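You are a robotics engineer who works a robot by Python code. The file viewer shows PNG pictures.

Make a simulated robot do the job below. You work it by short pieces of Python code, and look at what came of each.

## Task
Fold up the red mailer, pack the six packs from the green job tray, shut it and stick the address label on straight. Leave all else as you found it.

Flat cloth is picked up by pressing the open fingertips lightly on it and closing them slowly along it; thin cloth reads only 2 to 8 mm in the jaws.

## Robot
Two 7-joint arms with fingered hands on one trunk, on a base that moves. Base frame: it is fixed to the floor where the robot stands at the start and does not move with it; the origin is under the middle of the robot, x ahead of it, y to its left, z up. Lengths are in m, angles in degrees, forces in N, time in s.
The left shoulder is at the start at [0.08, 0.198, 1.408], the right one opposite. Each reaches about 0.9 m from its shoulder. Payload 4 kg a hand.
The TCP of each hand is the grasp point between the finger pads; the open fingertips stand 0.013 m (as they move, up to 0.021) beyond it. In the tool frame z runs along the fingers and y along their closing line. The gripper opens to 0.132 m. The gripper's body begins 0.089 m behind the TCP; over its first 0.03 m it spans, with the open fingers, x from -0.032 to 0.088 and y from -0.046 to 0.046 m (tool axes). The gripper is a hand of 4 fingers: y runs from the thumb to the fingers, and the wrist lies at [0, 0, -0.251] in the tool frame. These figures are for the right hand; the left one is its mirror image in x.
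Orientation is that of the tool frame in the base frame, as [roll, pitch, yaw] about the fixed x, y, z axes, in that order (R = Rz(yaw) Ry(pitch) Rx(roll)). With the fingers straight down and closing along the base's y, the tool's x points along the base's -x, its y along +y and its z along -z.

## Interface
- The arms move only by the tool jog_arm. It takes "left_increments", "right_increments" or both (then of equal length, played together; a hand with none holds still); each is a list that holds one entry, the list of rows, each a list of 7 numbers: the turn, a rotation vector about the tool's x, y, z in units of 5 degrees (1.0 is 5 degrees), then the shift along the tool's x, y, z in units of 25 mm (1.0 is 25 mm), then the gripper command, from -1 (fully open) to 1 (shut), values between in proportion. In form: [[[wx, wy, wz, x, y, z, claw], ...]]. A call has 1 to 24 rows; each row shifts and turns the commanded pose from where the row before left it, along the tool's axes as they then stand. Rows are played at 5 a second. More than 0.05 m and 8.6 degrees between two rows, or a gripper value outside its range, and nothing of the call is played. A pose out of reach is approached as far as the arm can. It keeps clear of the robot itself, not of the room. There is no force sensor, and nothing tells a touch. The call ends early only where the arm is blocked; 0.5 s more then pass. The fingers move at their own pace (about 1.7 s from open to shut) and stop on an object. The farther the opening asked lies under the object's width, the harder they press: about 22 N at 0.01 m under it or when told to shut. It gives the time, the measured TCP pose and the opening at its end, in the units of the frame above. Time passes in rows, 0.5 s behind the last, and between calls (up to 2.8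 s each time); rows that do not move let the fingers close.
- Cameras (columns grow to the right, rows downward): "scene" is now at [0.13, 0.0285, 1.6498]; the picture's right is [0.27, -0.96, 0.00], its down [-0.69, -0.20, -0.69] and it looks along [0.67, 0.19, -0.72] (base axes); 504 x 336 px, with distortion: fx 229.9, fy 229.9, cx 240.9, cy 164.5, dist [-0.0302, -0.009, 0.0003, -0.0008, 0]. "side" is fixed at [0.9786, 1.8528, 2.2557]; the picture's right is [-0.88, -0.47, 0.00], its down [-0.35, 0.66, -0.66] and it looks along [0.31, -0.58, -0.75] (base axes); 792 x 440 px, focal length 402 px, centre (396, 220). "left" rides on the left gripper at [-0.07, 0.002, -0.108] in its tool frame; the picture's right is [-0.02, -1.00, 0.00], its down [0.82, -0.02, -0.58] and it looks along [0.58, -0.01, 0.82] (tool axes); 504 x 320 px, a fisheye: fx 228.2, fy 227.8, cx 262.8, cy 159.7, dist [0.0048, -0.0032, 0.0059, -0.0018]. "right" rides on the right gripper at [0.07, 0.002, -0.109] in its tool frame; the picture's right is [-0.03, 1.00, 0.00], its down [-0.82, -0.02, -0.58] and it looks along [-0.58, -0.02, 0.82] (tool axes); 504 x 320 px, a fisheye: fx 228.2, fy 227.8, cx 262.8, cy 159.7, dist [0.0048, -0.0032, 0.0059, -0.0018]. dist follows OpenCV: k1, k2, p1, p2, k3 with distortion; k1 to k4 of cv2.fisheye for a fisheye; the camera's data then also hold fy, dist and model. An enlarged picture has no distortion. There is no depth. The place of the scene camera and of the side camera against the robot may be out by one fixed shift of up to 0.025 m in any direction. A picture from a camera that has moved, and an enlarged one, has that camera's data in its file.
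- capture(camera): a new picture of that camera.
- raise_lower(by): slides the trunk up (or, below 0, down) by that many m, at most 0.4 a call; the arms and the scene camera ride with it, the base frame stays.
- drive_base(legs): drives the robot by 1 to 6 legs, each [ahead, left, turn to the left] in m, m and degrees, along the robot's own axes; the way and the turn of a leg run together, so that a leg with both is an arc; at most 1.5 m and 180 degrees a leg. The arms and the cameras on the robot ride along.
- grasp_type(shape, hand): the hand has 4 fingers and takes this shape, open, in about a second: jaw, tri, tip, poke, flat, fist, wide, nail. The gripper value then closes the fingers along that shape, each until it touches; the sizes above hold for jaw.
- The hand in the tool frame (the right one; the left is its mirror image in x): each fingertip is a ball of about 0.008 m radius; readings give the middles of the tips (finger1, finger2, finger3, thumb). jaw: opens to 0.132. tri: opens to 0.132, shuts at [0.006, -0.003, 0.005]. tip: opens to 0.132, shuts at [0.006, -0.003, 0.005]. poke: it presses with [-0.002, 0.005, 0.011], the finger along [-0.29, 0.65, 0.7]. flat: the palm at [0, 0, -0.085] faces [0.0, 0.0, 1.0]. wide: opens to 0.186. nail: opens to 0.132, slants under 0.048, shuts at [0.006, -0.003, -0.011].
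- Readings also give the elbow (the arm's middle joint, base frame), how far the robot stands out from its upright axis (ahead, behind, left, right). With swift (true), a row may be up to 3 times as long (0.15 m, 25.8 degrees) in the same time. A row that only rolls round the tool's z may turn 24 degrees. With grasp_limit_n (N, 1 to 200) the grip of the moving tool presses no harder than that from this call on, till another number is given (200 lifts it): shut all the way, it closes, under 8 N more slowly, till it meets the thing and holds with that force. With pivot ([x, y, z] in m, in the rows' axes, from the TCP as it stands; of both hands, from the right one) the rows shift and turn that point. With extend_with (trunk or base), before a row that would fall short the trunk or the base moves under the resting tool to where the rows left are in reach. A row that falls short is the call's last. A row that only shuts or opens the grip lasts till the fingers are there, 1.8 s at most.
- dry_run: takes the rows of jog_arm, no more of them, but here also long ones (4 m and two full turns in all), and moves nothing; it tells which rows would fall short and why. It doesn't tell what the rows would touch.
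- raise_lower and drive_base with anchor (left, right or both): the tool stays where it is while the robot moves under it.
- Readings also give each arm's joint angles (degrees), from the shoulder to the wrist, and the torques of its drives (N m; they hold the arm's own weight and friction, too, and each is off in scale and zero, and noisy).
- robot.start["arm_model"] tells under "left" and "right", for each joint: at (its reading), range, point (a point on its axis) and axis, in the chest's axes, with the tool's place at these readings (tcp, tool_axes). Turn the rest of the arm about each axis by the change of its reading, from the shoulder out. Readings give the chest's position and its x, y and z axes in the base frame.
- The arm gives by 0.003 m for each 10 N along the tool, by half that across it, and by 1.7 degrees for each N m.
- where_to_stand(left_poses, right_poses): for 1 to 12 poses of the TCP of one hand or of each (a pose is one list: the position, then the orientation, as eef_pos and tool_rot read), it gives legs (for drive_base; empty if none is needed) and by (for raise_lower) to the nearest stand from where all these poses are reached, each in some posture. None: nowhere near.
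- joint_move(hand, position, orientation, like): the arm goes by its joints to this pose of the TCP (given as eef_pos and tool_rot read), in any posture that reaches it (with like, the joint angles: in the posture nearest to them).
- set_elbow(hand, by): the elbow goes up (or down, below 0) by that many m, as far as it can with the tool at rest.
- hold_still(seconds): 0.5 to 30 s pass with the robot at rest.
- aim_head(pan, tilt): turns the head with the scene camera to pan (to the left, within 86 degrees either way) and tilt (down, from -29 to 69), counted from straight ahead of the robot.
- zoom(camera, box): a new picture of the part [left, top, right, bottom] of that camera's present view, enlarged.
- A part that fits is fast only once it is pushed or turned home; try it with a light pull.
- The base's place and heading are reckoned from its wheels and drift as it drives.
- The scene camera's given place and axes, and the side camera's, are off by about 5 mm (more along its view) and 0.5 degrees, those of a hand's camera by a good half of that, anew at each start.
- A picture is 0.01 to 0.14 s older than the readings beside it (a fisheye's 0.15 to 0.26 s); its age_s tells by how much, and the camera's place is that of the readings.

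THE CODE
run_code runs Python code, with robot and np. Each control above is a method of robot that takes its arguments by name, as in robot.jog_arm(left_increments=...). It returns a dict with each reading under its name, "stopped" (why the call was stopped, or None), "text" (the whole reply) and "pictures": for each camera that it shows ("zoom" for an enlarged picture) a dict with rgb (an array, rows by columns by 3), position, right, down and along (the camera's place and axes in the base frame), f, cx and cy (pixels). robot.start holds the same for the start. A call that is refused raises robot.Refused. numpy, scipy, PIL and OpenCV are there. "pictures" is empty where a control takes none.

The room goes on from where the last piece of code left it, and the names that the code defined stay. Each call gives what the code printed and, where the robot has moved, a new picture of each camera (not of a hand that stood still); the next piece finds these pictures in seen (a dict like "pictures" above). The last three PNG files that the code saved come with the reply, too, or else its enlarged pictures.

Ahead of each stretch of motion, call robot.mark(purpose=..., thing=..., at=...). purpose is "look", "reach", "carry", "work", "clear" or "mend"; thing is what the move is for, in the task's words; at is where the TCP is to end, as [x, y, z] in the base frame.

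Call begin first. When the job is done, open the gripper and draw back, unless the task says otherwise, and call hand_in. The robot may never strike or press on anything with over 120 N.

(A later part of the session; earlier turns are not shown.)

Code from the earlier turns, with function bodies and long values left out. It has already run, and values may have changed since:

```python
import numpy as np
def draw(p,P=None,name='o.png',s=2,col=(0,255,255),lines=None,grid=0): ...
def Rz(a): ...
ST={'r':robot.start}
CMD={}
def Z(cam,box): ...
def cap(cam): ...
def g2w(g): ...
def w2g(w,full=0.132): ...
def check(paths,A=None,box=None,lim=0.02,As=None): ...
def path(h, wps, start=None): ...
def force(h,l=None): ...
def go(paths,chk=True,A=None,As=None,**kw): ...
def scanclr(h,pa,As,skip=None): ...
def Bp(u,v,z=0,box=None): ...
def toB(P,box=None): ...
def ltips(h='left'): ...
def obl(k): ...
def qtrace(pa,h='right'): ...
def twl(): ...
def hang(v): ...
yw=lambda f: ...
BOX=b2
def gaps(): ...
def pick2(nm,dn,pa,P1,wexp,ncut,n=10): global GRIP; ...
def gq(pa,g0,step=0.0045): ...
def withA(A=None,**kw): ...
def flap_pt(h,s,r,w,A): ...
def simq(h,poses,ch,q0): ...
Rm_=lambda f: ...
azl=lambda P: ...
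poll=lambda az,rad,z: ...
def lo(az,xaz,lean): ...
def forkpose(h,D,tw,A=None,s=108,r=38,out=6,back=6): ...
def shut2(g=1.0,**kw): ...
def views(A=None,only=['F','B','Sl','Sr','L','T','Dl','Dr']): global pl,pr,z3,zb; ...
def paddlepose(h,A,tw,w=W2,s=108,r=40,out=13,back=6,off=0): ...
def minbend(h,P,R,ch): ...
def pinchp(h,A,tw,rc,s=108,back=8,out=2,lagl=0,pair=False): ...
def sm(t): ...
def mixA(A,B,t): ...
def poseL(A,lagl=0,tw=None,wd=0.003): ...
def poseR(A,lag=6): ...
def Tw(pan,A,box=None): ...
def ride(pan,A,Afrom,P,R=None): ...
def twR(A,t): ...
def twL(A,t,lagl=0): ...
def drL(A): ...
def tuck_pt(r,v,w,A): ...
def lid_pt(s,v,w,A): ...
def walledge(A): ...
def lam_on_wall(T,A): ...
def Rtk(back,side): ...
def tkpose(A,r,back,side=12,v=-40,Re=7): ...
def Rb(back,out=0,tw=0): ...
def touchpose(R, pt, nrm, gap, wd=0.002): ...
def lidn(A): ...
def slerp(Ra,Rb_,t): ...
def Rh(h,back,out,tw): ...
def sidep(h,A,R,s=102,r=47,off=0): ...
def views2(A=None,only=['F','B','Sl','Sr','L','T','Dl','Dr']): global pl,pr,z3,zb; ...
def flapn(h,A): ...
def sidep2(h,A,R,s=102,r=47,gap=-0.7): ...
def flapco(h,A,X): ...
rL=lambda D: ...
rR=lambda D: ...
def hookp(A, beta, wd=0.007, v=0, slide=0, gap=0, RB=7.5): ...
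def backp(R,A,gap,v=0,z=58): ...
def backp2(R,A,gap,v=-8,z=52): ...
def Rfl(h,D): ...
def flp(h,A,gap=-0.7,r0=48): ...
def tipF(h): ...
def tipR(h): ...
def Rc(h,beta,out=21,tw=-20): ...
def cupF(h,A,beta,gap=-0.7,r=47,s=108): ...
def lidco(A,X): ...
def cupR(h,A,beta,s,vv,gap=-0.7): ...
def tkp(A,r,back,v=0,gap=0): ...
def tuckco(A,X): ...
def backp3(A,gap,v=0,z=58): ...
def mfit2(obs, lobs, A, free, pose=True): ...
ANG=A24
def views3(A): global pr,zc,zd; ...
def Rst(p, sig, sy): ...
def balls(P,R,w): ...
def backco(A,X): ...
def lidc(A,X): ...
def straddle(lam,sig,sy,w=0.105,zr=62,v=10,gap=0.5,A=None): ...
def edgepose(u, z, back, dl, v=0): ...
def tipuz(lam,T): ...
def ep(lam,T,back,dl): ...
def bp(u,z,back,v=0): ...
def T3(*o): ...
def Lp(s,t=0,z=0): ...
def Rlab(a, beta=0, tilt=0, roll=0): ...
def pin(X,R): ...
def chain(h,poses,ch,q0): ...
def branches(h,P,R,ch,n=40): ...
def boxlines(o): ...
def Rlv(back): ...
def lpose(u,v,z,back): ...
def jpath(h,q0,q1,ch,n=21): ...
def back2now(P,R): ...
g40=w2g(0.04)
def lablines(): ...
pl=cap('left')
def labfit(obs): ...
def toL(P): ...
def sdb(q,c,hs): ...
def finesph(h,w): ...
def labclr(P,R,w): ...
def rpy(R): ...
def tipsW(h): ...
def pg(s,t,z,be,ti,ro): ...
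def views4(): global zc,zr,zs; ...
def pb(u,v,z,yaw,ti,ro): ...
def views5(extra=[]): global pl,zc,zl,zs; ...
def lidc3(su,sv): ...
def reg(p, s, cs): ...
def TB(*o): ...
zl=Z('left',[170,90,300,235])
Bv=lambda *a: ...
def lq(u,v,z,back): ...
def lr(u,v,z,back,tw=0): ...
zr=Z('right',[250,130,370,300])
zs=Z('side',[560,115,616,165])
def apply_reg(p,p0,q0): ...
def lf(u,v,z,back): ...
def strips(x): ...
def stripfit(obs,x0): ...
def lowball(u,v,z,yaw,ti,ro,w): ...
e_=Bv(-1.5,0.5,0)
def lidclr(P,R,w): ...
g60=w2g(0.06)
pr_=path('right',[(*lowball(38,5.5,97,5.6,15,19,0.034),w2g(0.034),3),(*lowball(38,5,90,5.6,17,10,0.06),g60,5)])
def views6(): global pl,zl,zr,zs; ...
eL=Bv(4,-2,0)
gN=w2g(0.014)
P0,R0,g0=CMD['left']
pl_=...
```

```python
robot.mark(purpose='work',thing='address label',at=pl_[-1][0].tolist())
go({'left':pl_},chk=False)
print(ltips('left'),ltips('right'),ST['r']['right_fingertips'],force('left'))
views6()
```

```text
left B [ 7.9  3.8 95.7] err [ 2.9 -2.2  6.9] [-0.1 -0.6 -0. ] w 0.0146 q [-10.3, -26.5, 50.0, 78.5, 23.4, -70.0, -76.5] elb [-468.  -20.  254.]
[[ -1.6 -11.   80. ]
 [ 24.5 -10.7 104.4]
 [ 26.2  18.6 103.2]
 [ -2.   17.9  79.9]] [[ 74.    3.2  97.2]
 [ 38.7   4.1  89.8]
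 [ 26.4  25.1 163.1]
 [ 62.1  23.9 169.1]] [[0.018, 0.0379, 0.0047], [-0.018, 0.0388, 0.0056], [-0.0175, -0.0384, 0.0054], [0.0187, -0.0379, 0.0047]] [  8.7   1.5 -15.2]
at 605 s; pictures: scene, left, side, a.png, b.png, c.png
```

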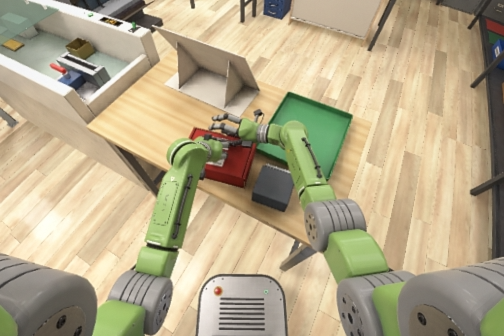

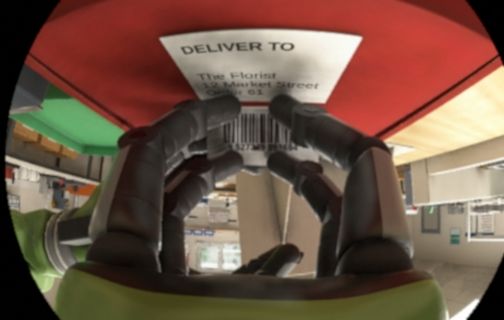

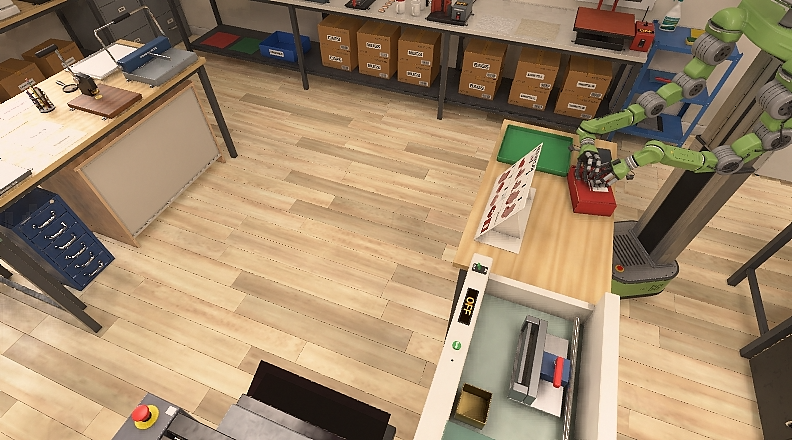

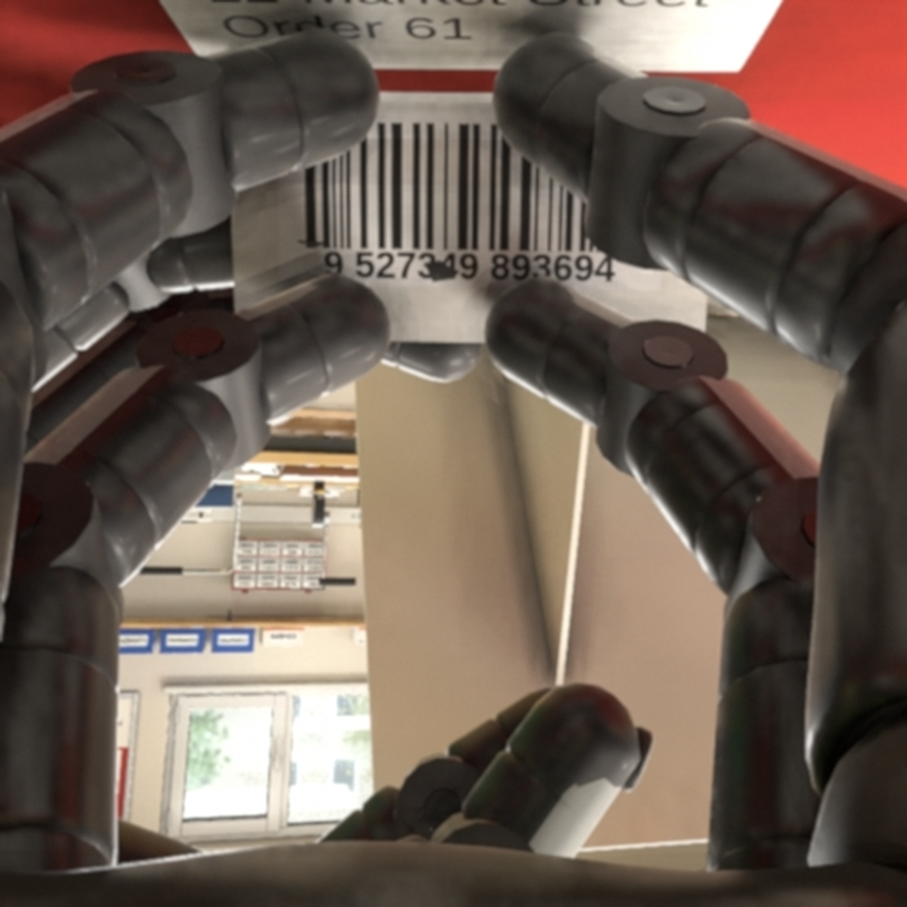

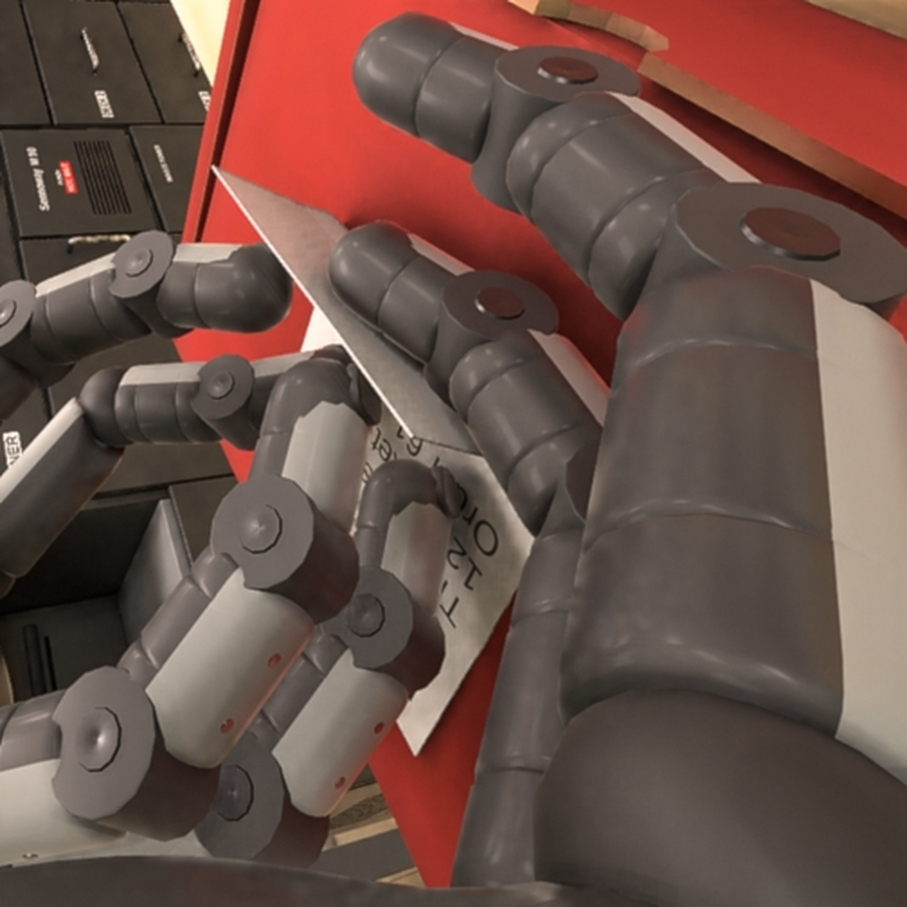

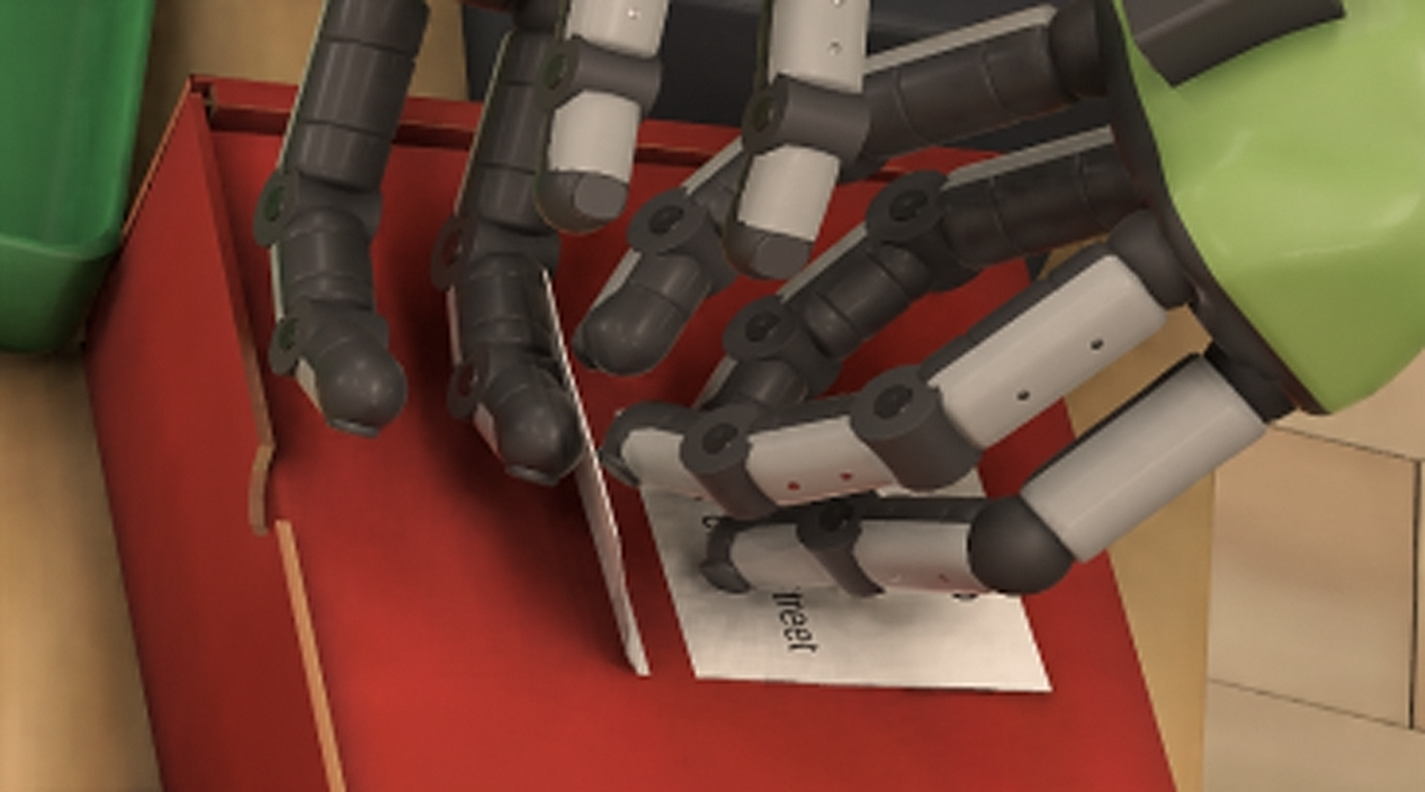

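```python
P0,R0,g0=CMD['left'];pl_=path('left',[(P0+Bv(-3.5,0,-1),R0,g0,2),(None,None,None,7)])
P0,R0,g0=CMD['right'];pr_=path('right',[(None,None,None,1),(P0+Bv(24,0,4),R0,g0,8)])
robot.mark(purpose='clear',thing='address label',at=pr_[-1][0].tolist())
go({'left':pl_,'right':pr_},chk=False)
print(ltips('left'),ltips('right'),ST['r']['right_fingertips'],force('left'))
views6()
```

```text
left B [ 9.5  4.2 97.4] err [ 8.  -1.8  9.6] [-0.1 -1.3 -0.1] w 0.0129 q [-10.2, -26.9, 49.8, 79.0, 23.2, -69.0, -76.9] elb [-468.  -21.  255.]
right B [ 69.6  10.3 131.5] err [-5.1  0.3 -3. ] [-0.1  0.5  0.2] w 0.0608 q [-6.1, 11.2, 40.0, 26.6, 99.0, -74.9, 95.3] elb [-214. -337.  301.]
[[  0.6 -11.3  81.2]
 [ 26.  -10.3 106.3]
 [ 27.7  19.  105.2]
 [ -0.2  18.3  81.5]] [[ 93.5   4.2  97.2]
 [ 59.    4.   88.1]
 [ 46.7  26.3 163.6]
 [ 82.4  25.3 169.2]] [[0.018, 0.0379, 0.0047], [-0.0175, 0.0412, 0.0053], [-0.0175, -0.0384, 0.0054], [0.0187, -0.0379, 0.0047]] [ -4.5  -0.6 -14.5]
at 607 s; pictures: scene, right, side, a.png, b.png, c.png
```

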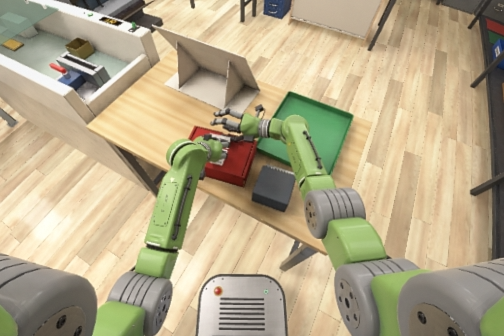

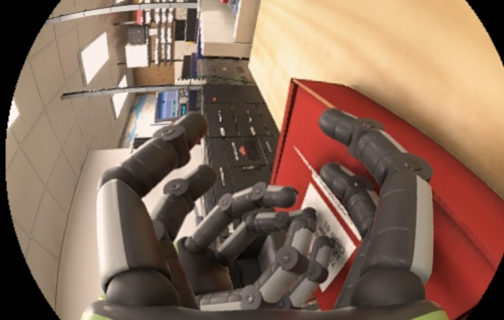

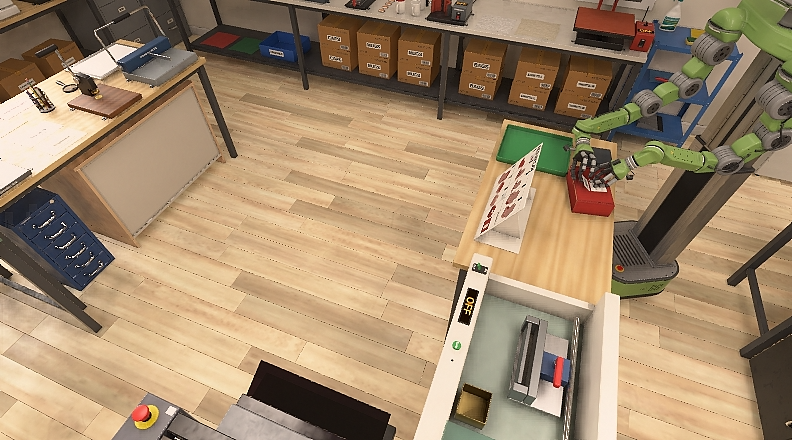

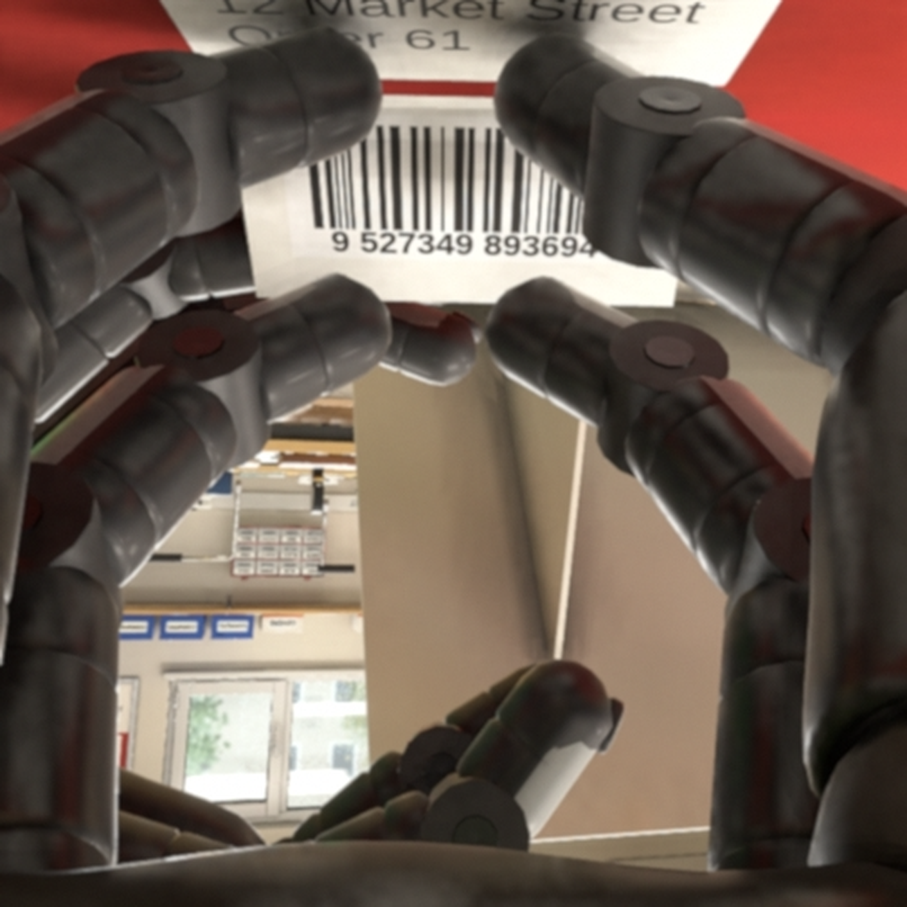

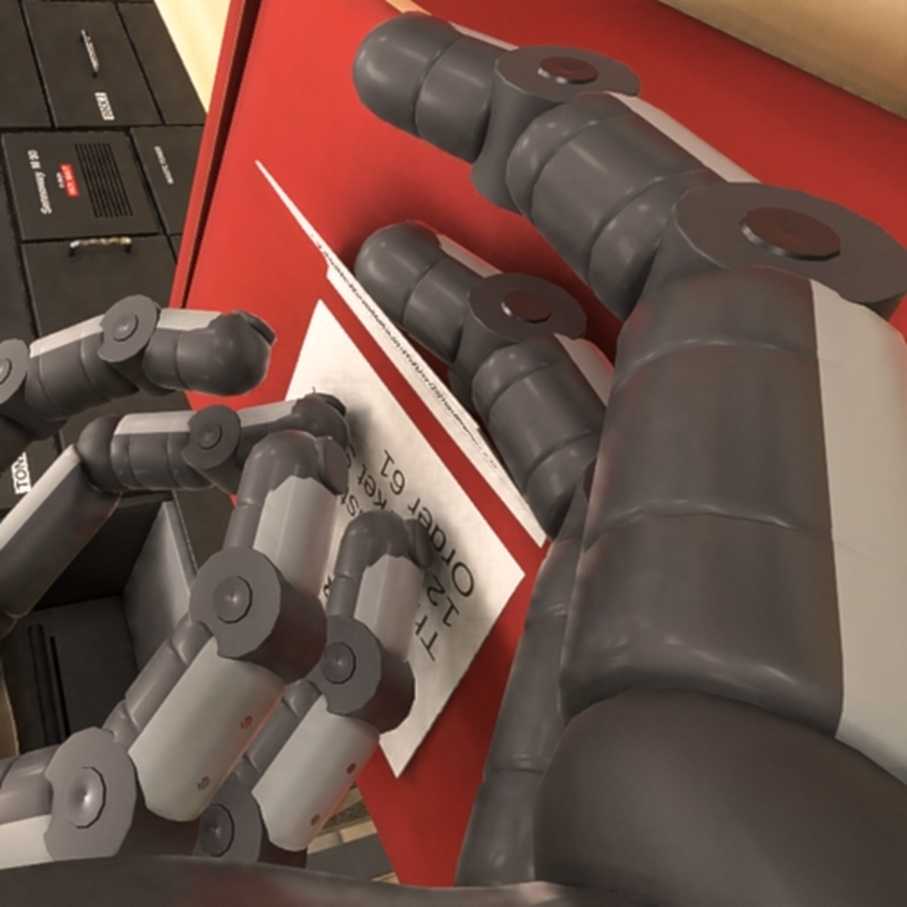

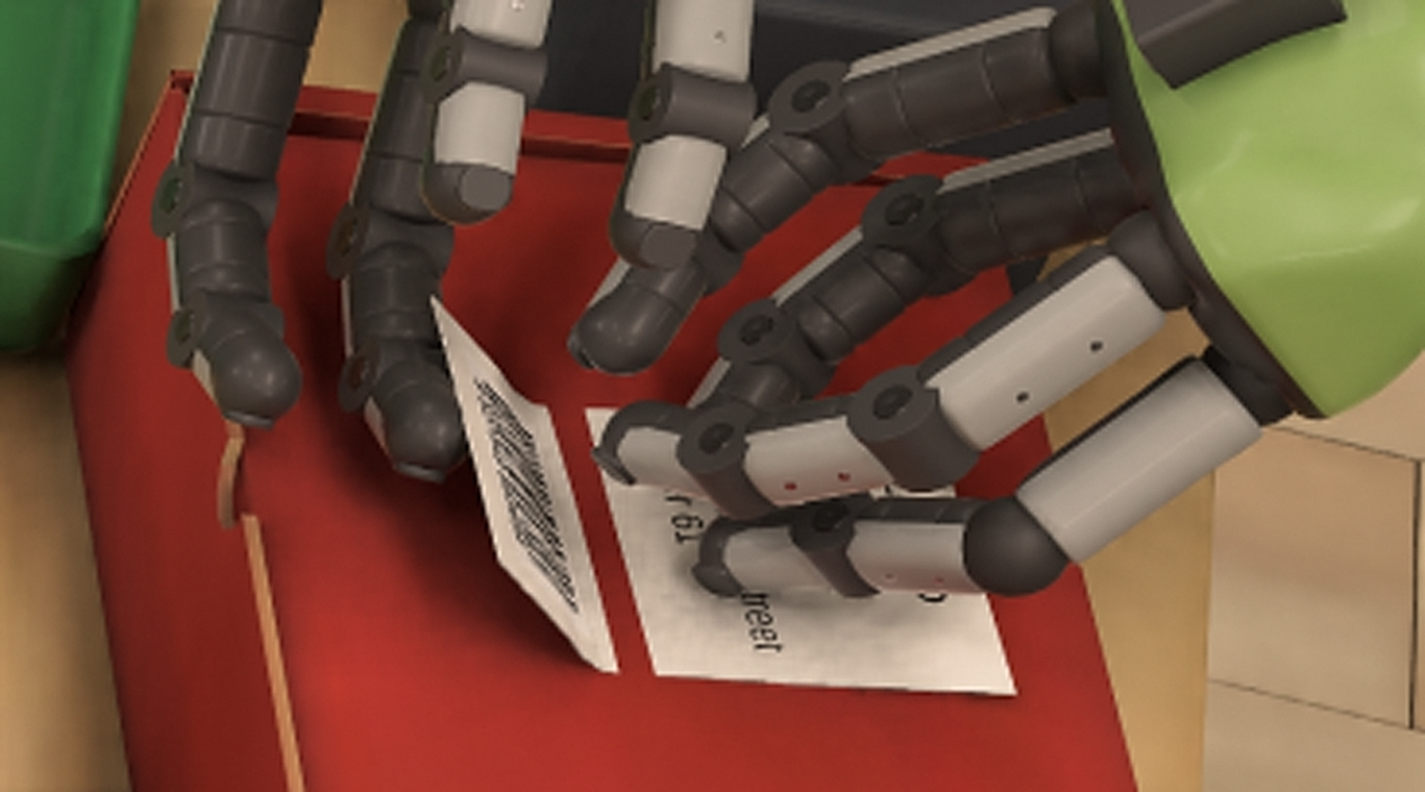

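```python
P0,R0,g0=CMD['left'];pl_=path('left',[(P0+Bv(0,0,-8),R0,g0,3),(None,None,None,6)])
P0,R0,g0=CMD['right'];pr_=path('right',[(None,None,None,3),(P0+Bv(13,0,0),R0,g0,6)])
go({'left':pl_,'right':pr_},chk=False)
print(ltips('left'),ltips('right'),ST['r']['right_fingertips'],force('left'))
views6()
```

```text
left B [ 9.3  4.2 97.2] err [ 7.8 -1.8 17.4] [-0.2 -1.6 -0.1] w 0.0134 q [-10.0, -26.7, 49.5, 78.8, 23.4, -68.4, -77.3] elb [-473.  -20.  252.]
right B [ 86.7  10.8 136.9] err [-1.1  0.7  2.4] [ 0.  -0.1  0.1] w 0.0597 q [-5.5, 16.9, 35.9, 23.9, 99.8, -75.0, 93.3] elb [-196. -336.  310.]
[[ -0.7 -11.3  81.4]
 [ 25.8 -10.3 106.2]
 [ 27.5  19.  105. ]
 [ -0.3  18.2  81.2]] [[110.9   4.8 102.9]
 [ 75.6   5.1  96.4]
 [ 63.4  26.7 168.8]
 [ 99.1  25.6 174.8]] [[0.018, 0.0379, 0.0047], [-0.0179, 0.0381, 0.0049], [-0.0175, -0.0384, 0.0054], [0.0187, -0.0379, 0.0047]] [ -4.3   0.7 -27.2]
at 610 s; pictures: scene, right, side, a.png, b.png, c.png
```

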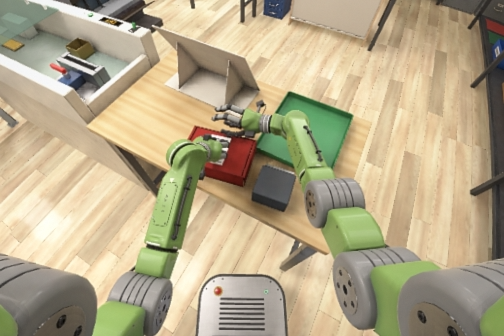

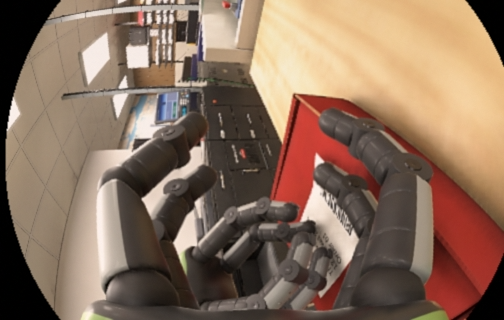

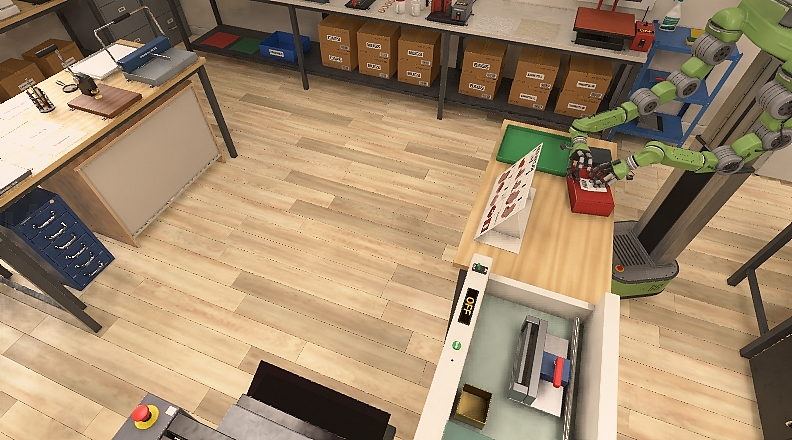

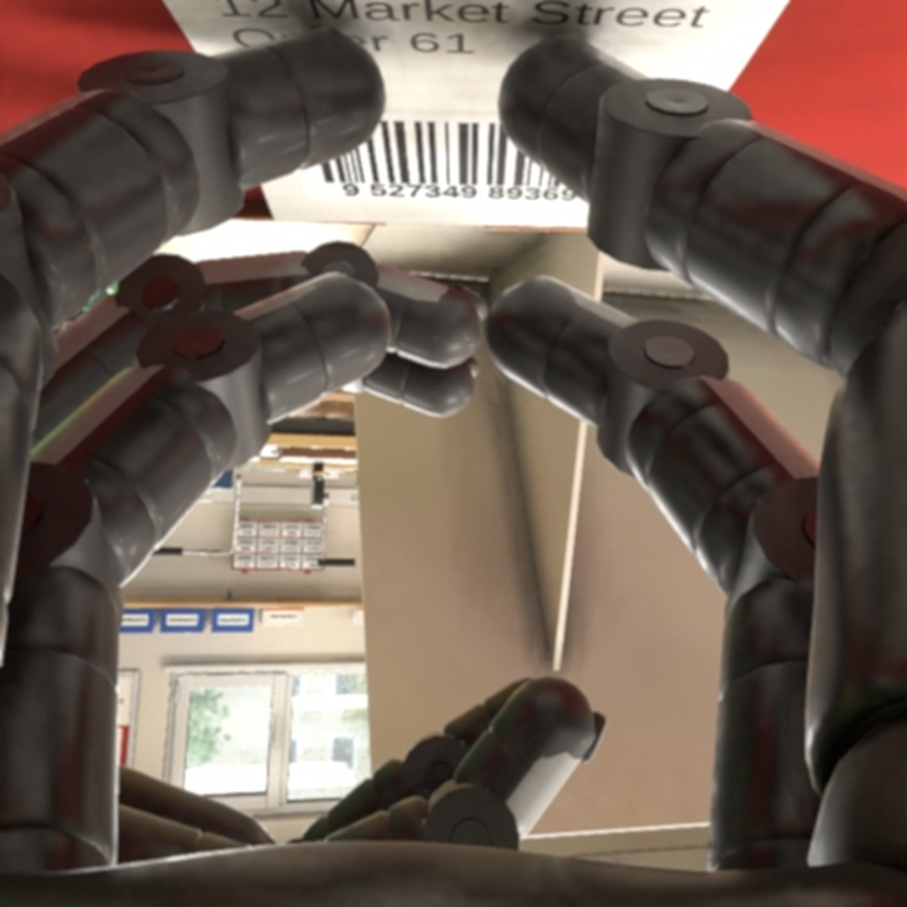

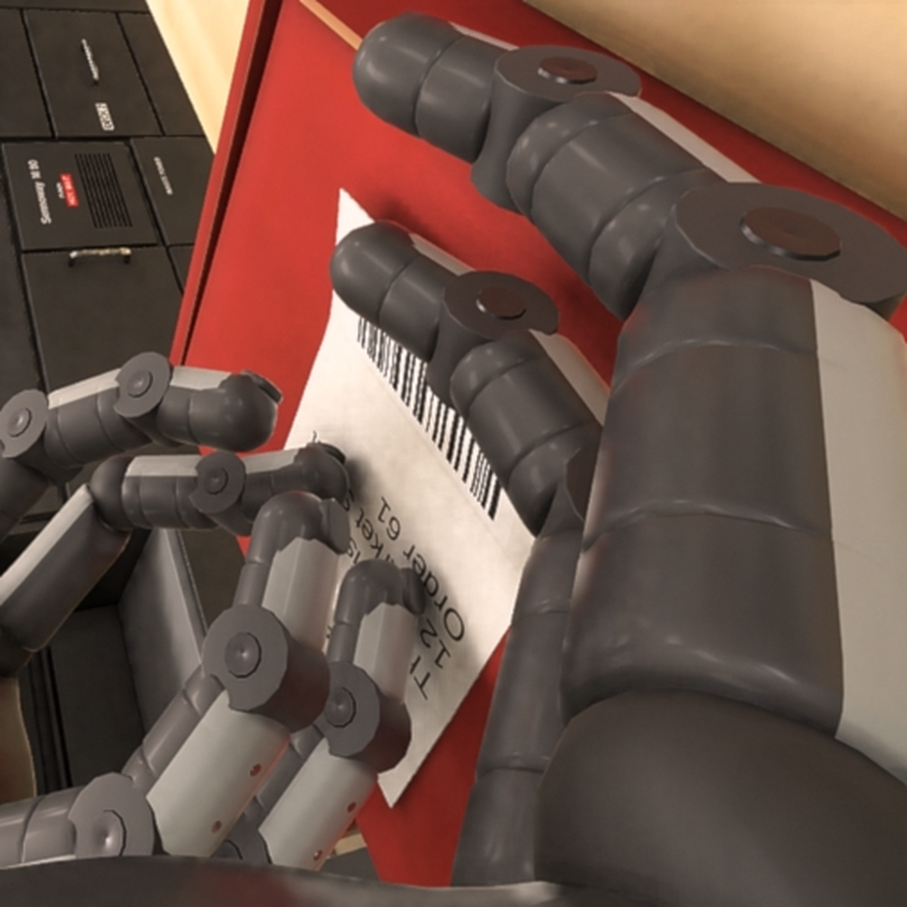

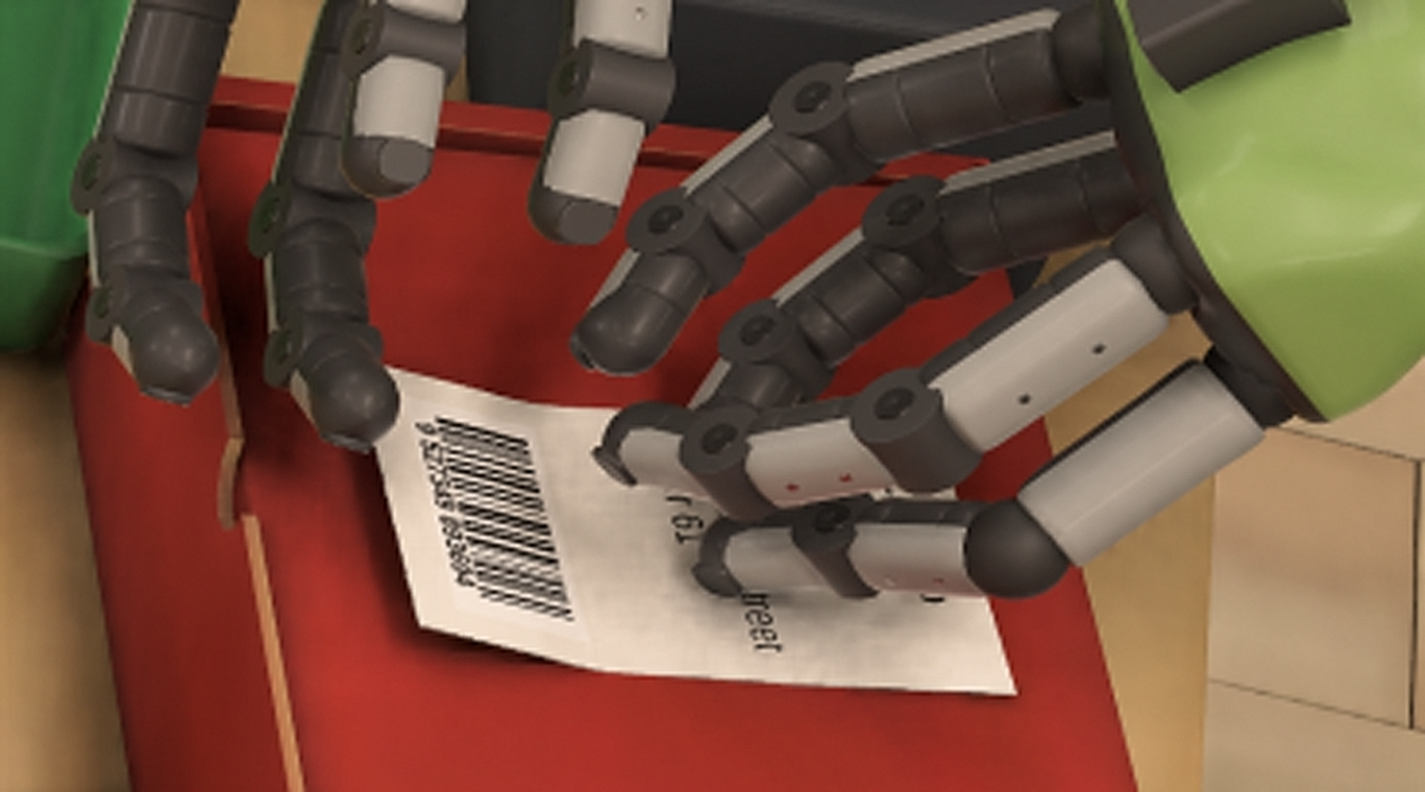

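```python
BOX['O']=Bp(6,0,0)
P0,R0,g0=CMD['right']
RRf=Rlab(BOX['a']-14,-6,24,6);PRf=Bp(85,-190,215)
pr_=path('right',[(P0+Bv(10,-22,24),R0,g0,3),(PRf,RRf,-1.0,9),(None,None,None,4)])
g4=w2g(0.004);eL=Bv(3,-2,0);P0,R0,g0=CMD['left']
pl_=path('left',[(*lr(-6,4,76,42),gN,4),(*lr(8,4,76.5,42),w2g(0.008),3),(*lr(46,4,76,42),w2g(0.008),7),(*lr(48,4,74,42),w2g(0.008),2)])
check({'left':pl_,'right':pr_});scanclr('right',pr_,[ANG]);qtrace(pr_)
robot.mark(purpose='work',thing='address label',at=pl_[-1][0].tolist())
go({'left':pl_,'right':pr_},chk=False)
print(ltips('left'),force('left'))
views5()
```

```text
16 rows; left/tip/L -9@1, left/fing/L 1@0 {'left': array([-10., -13.,  46.,  67.,  23., -68., -77.]), 'right': array([ 15., -23.,  74.,  47.,  87., -85., 125.])}
0:L16 1:T24 2:T32 3:T36 4:T41 5:L46 6:Sr52 7:Sr61 8:Sr74 9:Sr89 10:label95 11:label92 12:label92 13:label92 14:label92 15:label92
radius/q2 636/18 633/17 630/16 623/11 611/6 596/0 580/-5 564/-10 550/-14 539/-18 532/-21 530/-23 530/-23 530/-23 530/-23 530/-23
left B [59.8  3.6 94.8] err [ 4.7 -2.4  5. ] [ 0.1 -0.5 -0.1] w 0.007 q [-11.1, -14.0, 47.1, 67.7, 22.2, -68.7, -76.2] elb [-417.  -18.  259.]
right B [  84.8 -190.7  214. ] err [-0.2 -0.7 -1. ] [0.2 0.1 0. ] w 0.1309 q [15.0, -24.4, 74.1, 47.9, 87.8, -86.1, 125.2] elb [-311. -407.  306.]
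[[ 51.1  -8.1  78.2]
 [ 76.5  -8.9 103. ]
 [ 76.4  15.6 102.9]
 [ 49.8  15.7  77.3]] [ 4.  -0.4 -8.1]
at 614 s; pictures: scene, right, left, side, a.png, b.png, c.png
```

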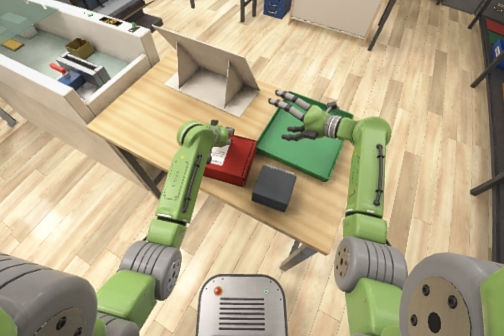

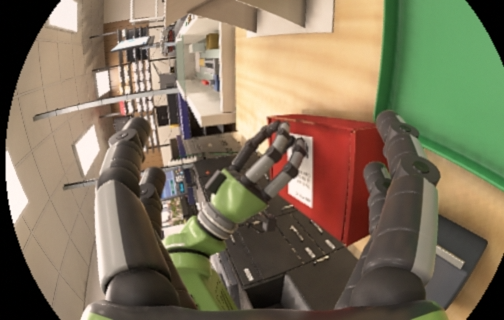

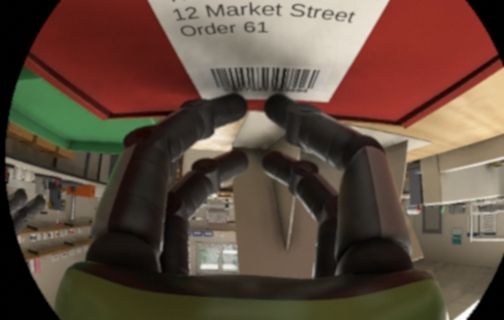

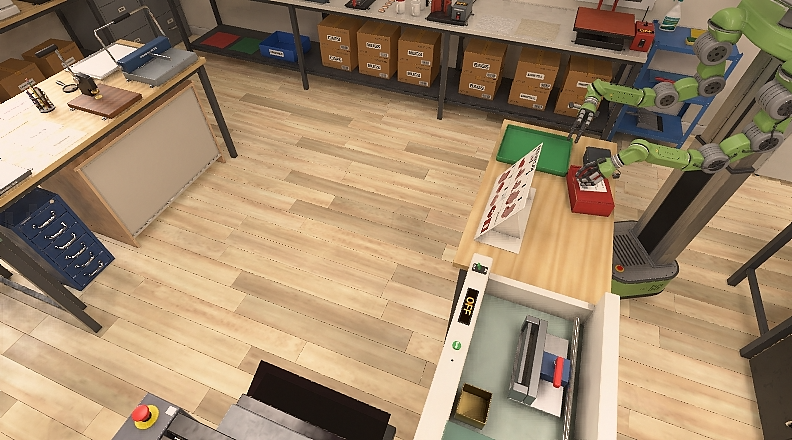

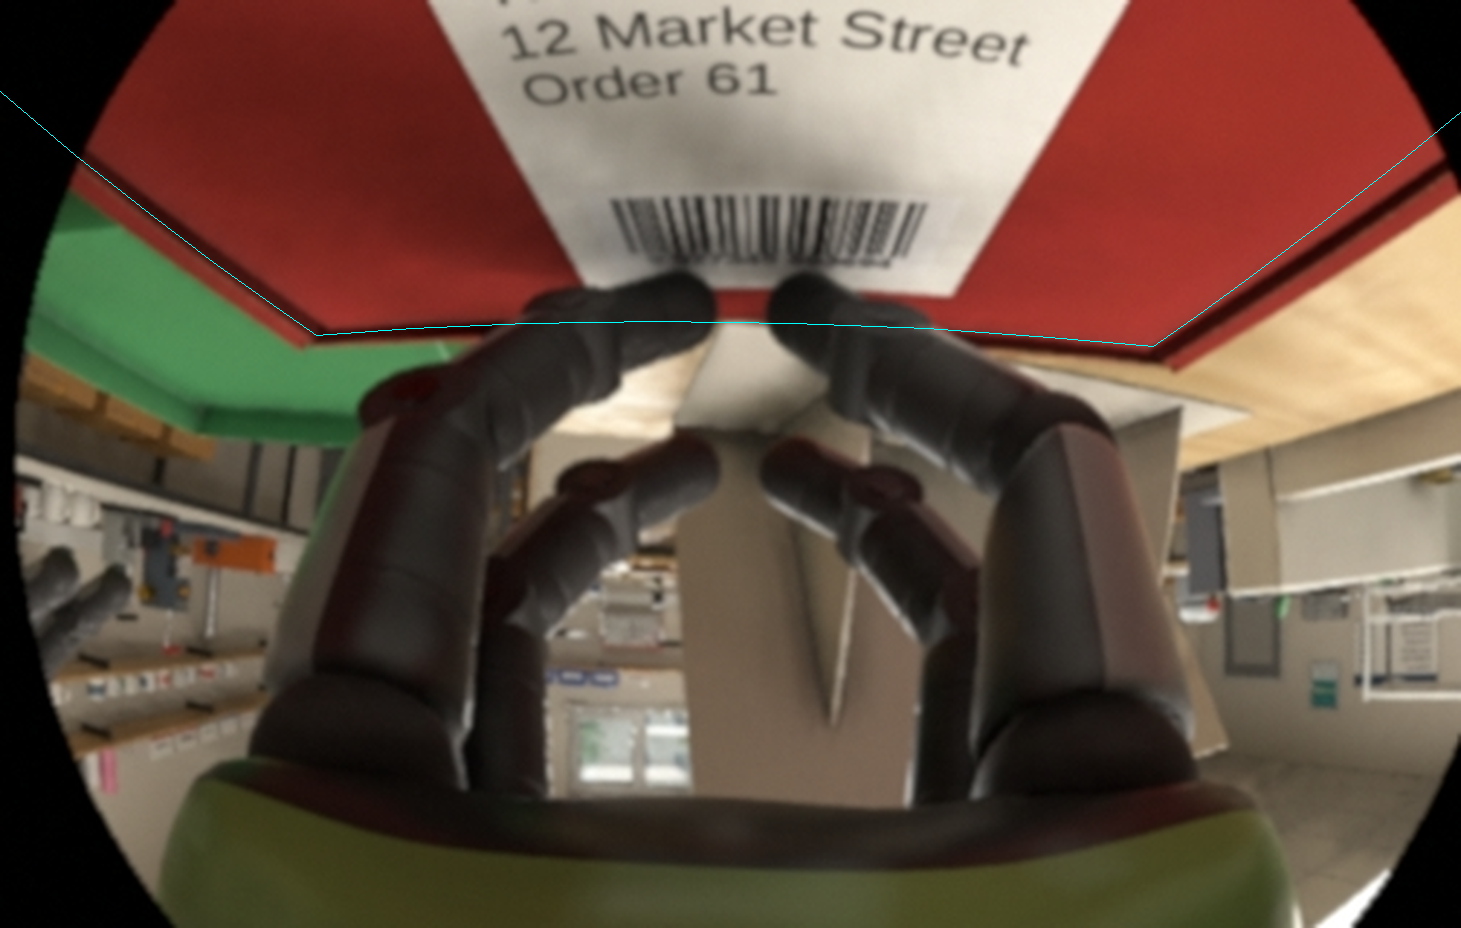

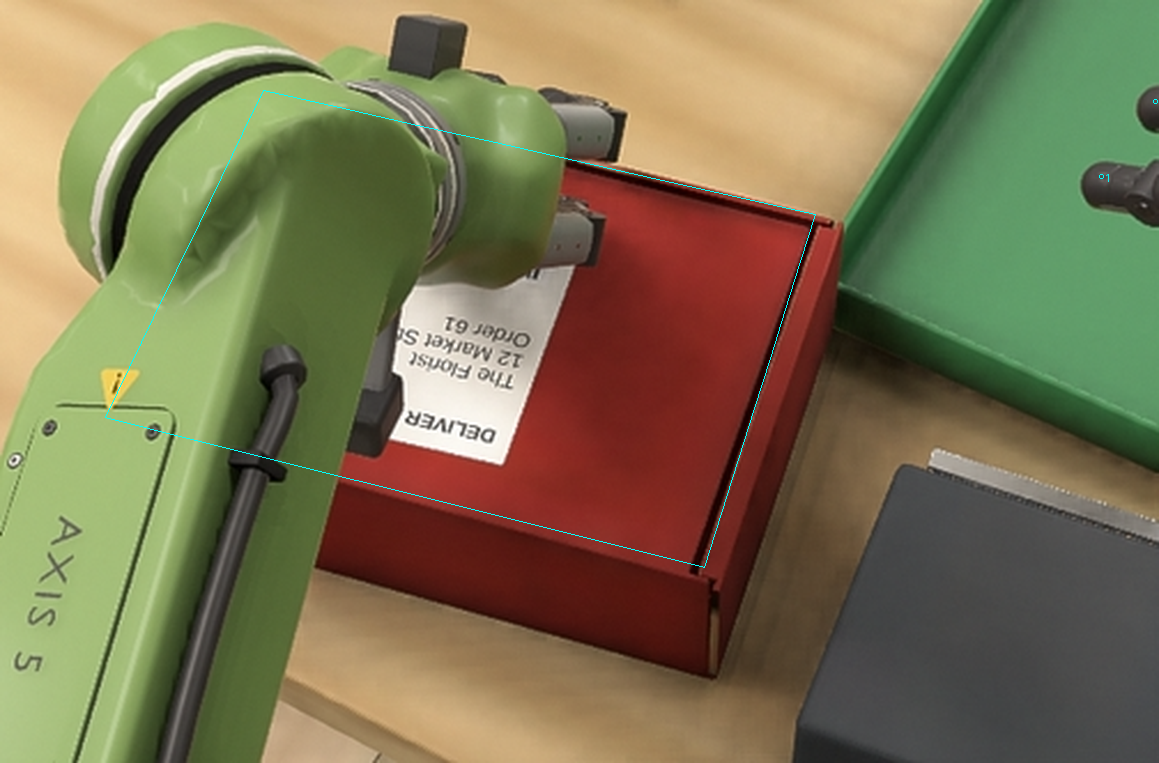

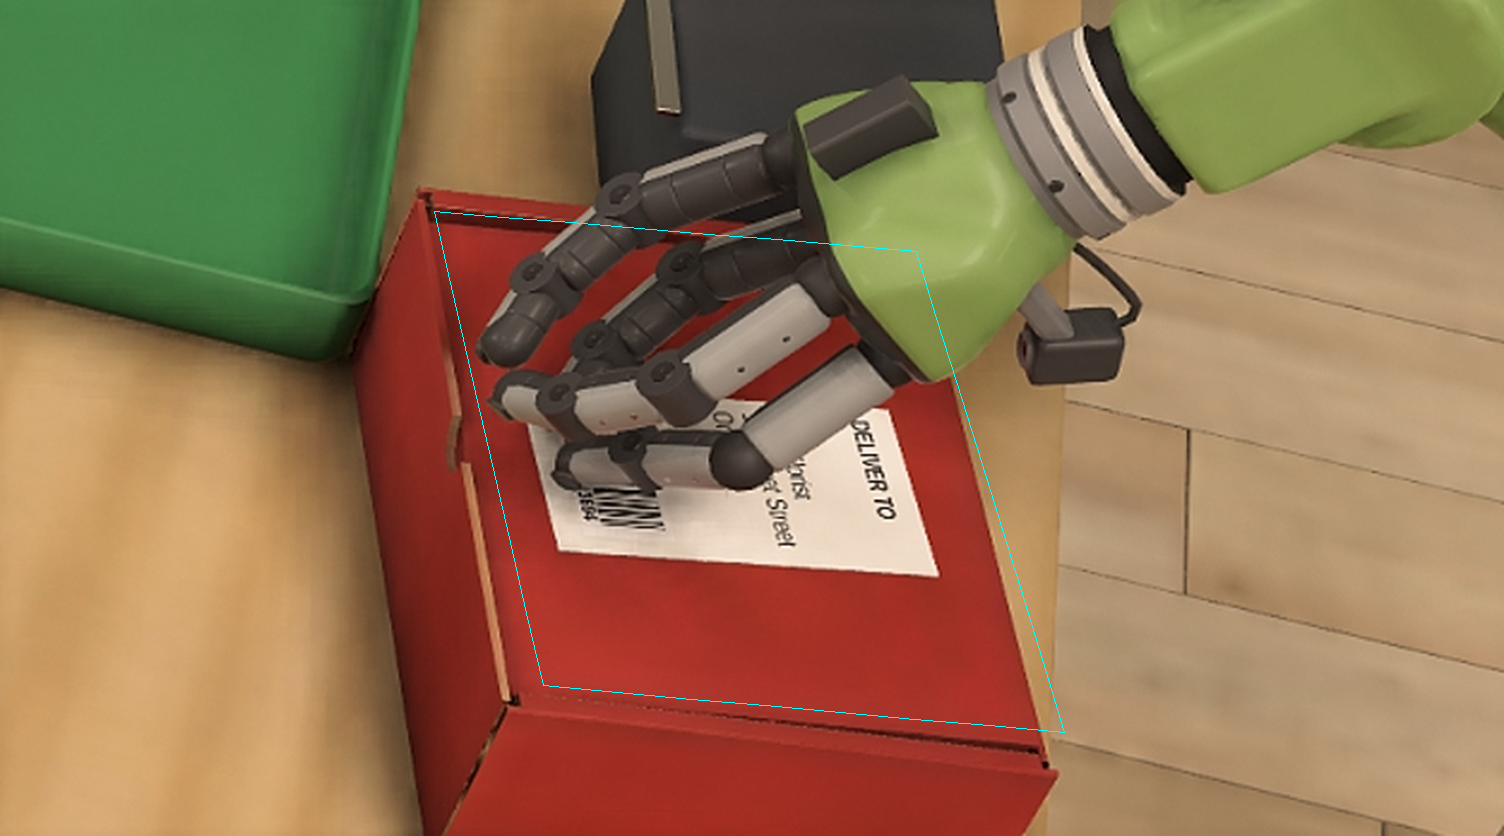

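```python
g42=w2g(0.042);g8=w2g(0.007);eL=Bv(3,-2,0)
pl_=path('left',[(*lr(44,4,73.5,42),g42,3),(*lr(-46,4,75.5,35),g42,10),(*lr(-46,4,75.5,35),g8,3),(*lr(12,4,75,38),g8,7)])
qtrace(pl_,'left')
go({'left':pl_},chk=False)
print(ltips('left'),force('left'))
P0,R0,g0=CMD['left'];PLf=Bp(-10,215,215);RLf=Rz(18)@Rlv(30)
pl_=path('left',[(P0+Bv(0,0,22),R0,g0,3),(P0+Bv(-4,40,75),slerp(R0,RLf,0.3),0.2,4),(PLf,RLf,-1.0,7)])
qtrace(pl_,'left');scanclr('left',pl_,[ANG])
robot.mark(purpose='clear',thing='red mailer with its address label',at=PLf.tolist())
go({'left':pl_})
zc=Z('scene',[180,122,270,196]);draw(zc,None,'a.png',2.6)
zs=Z('side',[556,155,628,220]);draw(zs,None,'b.png',1.9)
pl=cap('left');draw(pl,None,'c.png',2.4)
```

```text
radius/q2 554/-14 553/-14 551/-15 547/-16 539/-17 529/-19 517/-21 504/-24 492/-26 481/-28 471/-30 465/-31 463/-31 463/-31 463/-31 463/-31 464/-31 469/-30 475/-29 484/-27 494/-25 507/-23 520/-20
left B [22.8  4.3 93.1] err [ 2.7 -1.7  3.1] [ 0.5 -0.3 -0.2] w 0.0063 q [-10.9, -20.3, 51.2, 71.8, 24.2, -76.1, -73.7] elb [-441.  -23.  259.]
[[ 11.6  -6.6  78.5]
 [ 40.2  -6.7 100.1]
 [ 39.6  15.3 100.2]
 [ 12.9  17.9  77.7]] [ 3.8 -0.3 -8.1]
radius/q2 520/-20 520/-20 520/-21 520/-21 520/-21 520/-20 520/-20 520/-19 521/-19 523/-17 526/-16 530/-14 537/-12 545/-8
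0:L-1 1:L6 2:L15 3:L27 4:L42 5:L56 6:L68 7:L78 8:Sl87 9:L96 10:L104 11:L110 12:Rl116 13:Sl121
14 rows; left/tip/L -1@0 {'left': array([  14.,   -8.,   66.,   61.,   40., -108.,  -65.])}
left B [ -6.5 212.6 215.7] err [ 3.5 -2.4  0.7] [-0.1 -0.5 -0.5] w 0.0928 q [13.0, -9.1, 66.6, 62.3, 40.5, -109.0, -64.2] elb [-379.   39.  311.]
at 626 s; pictures: scene, left, side, a.png, b.png, c.png
```

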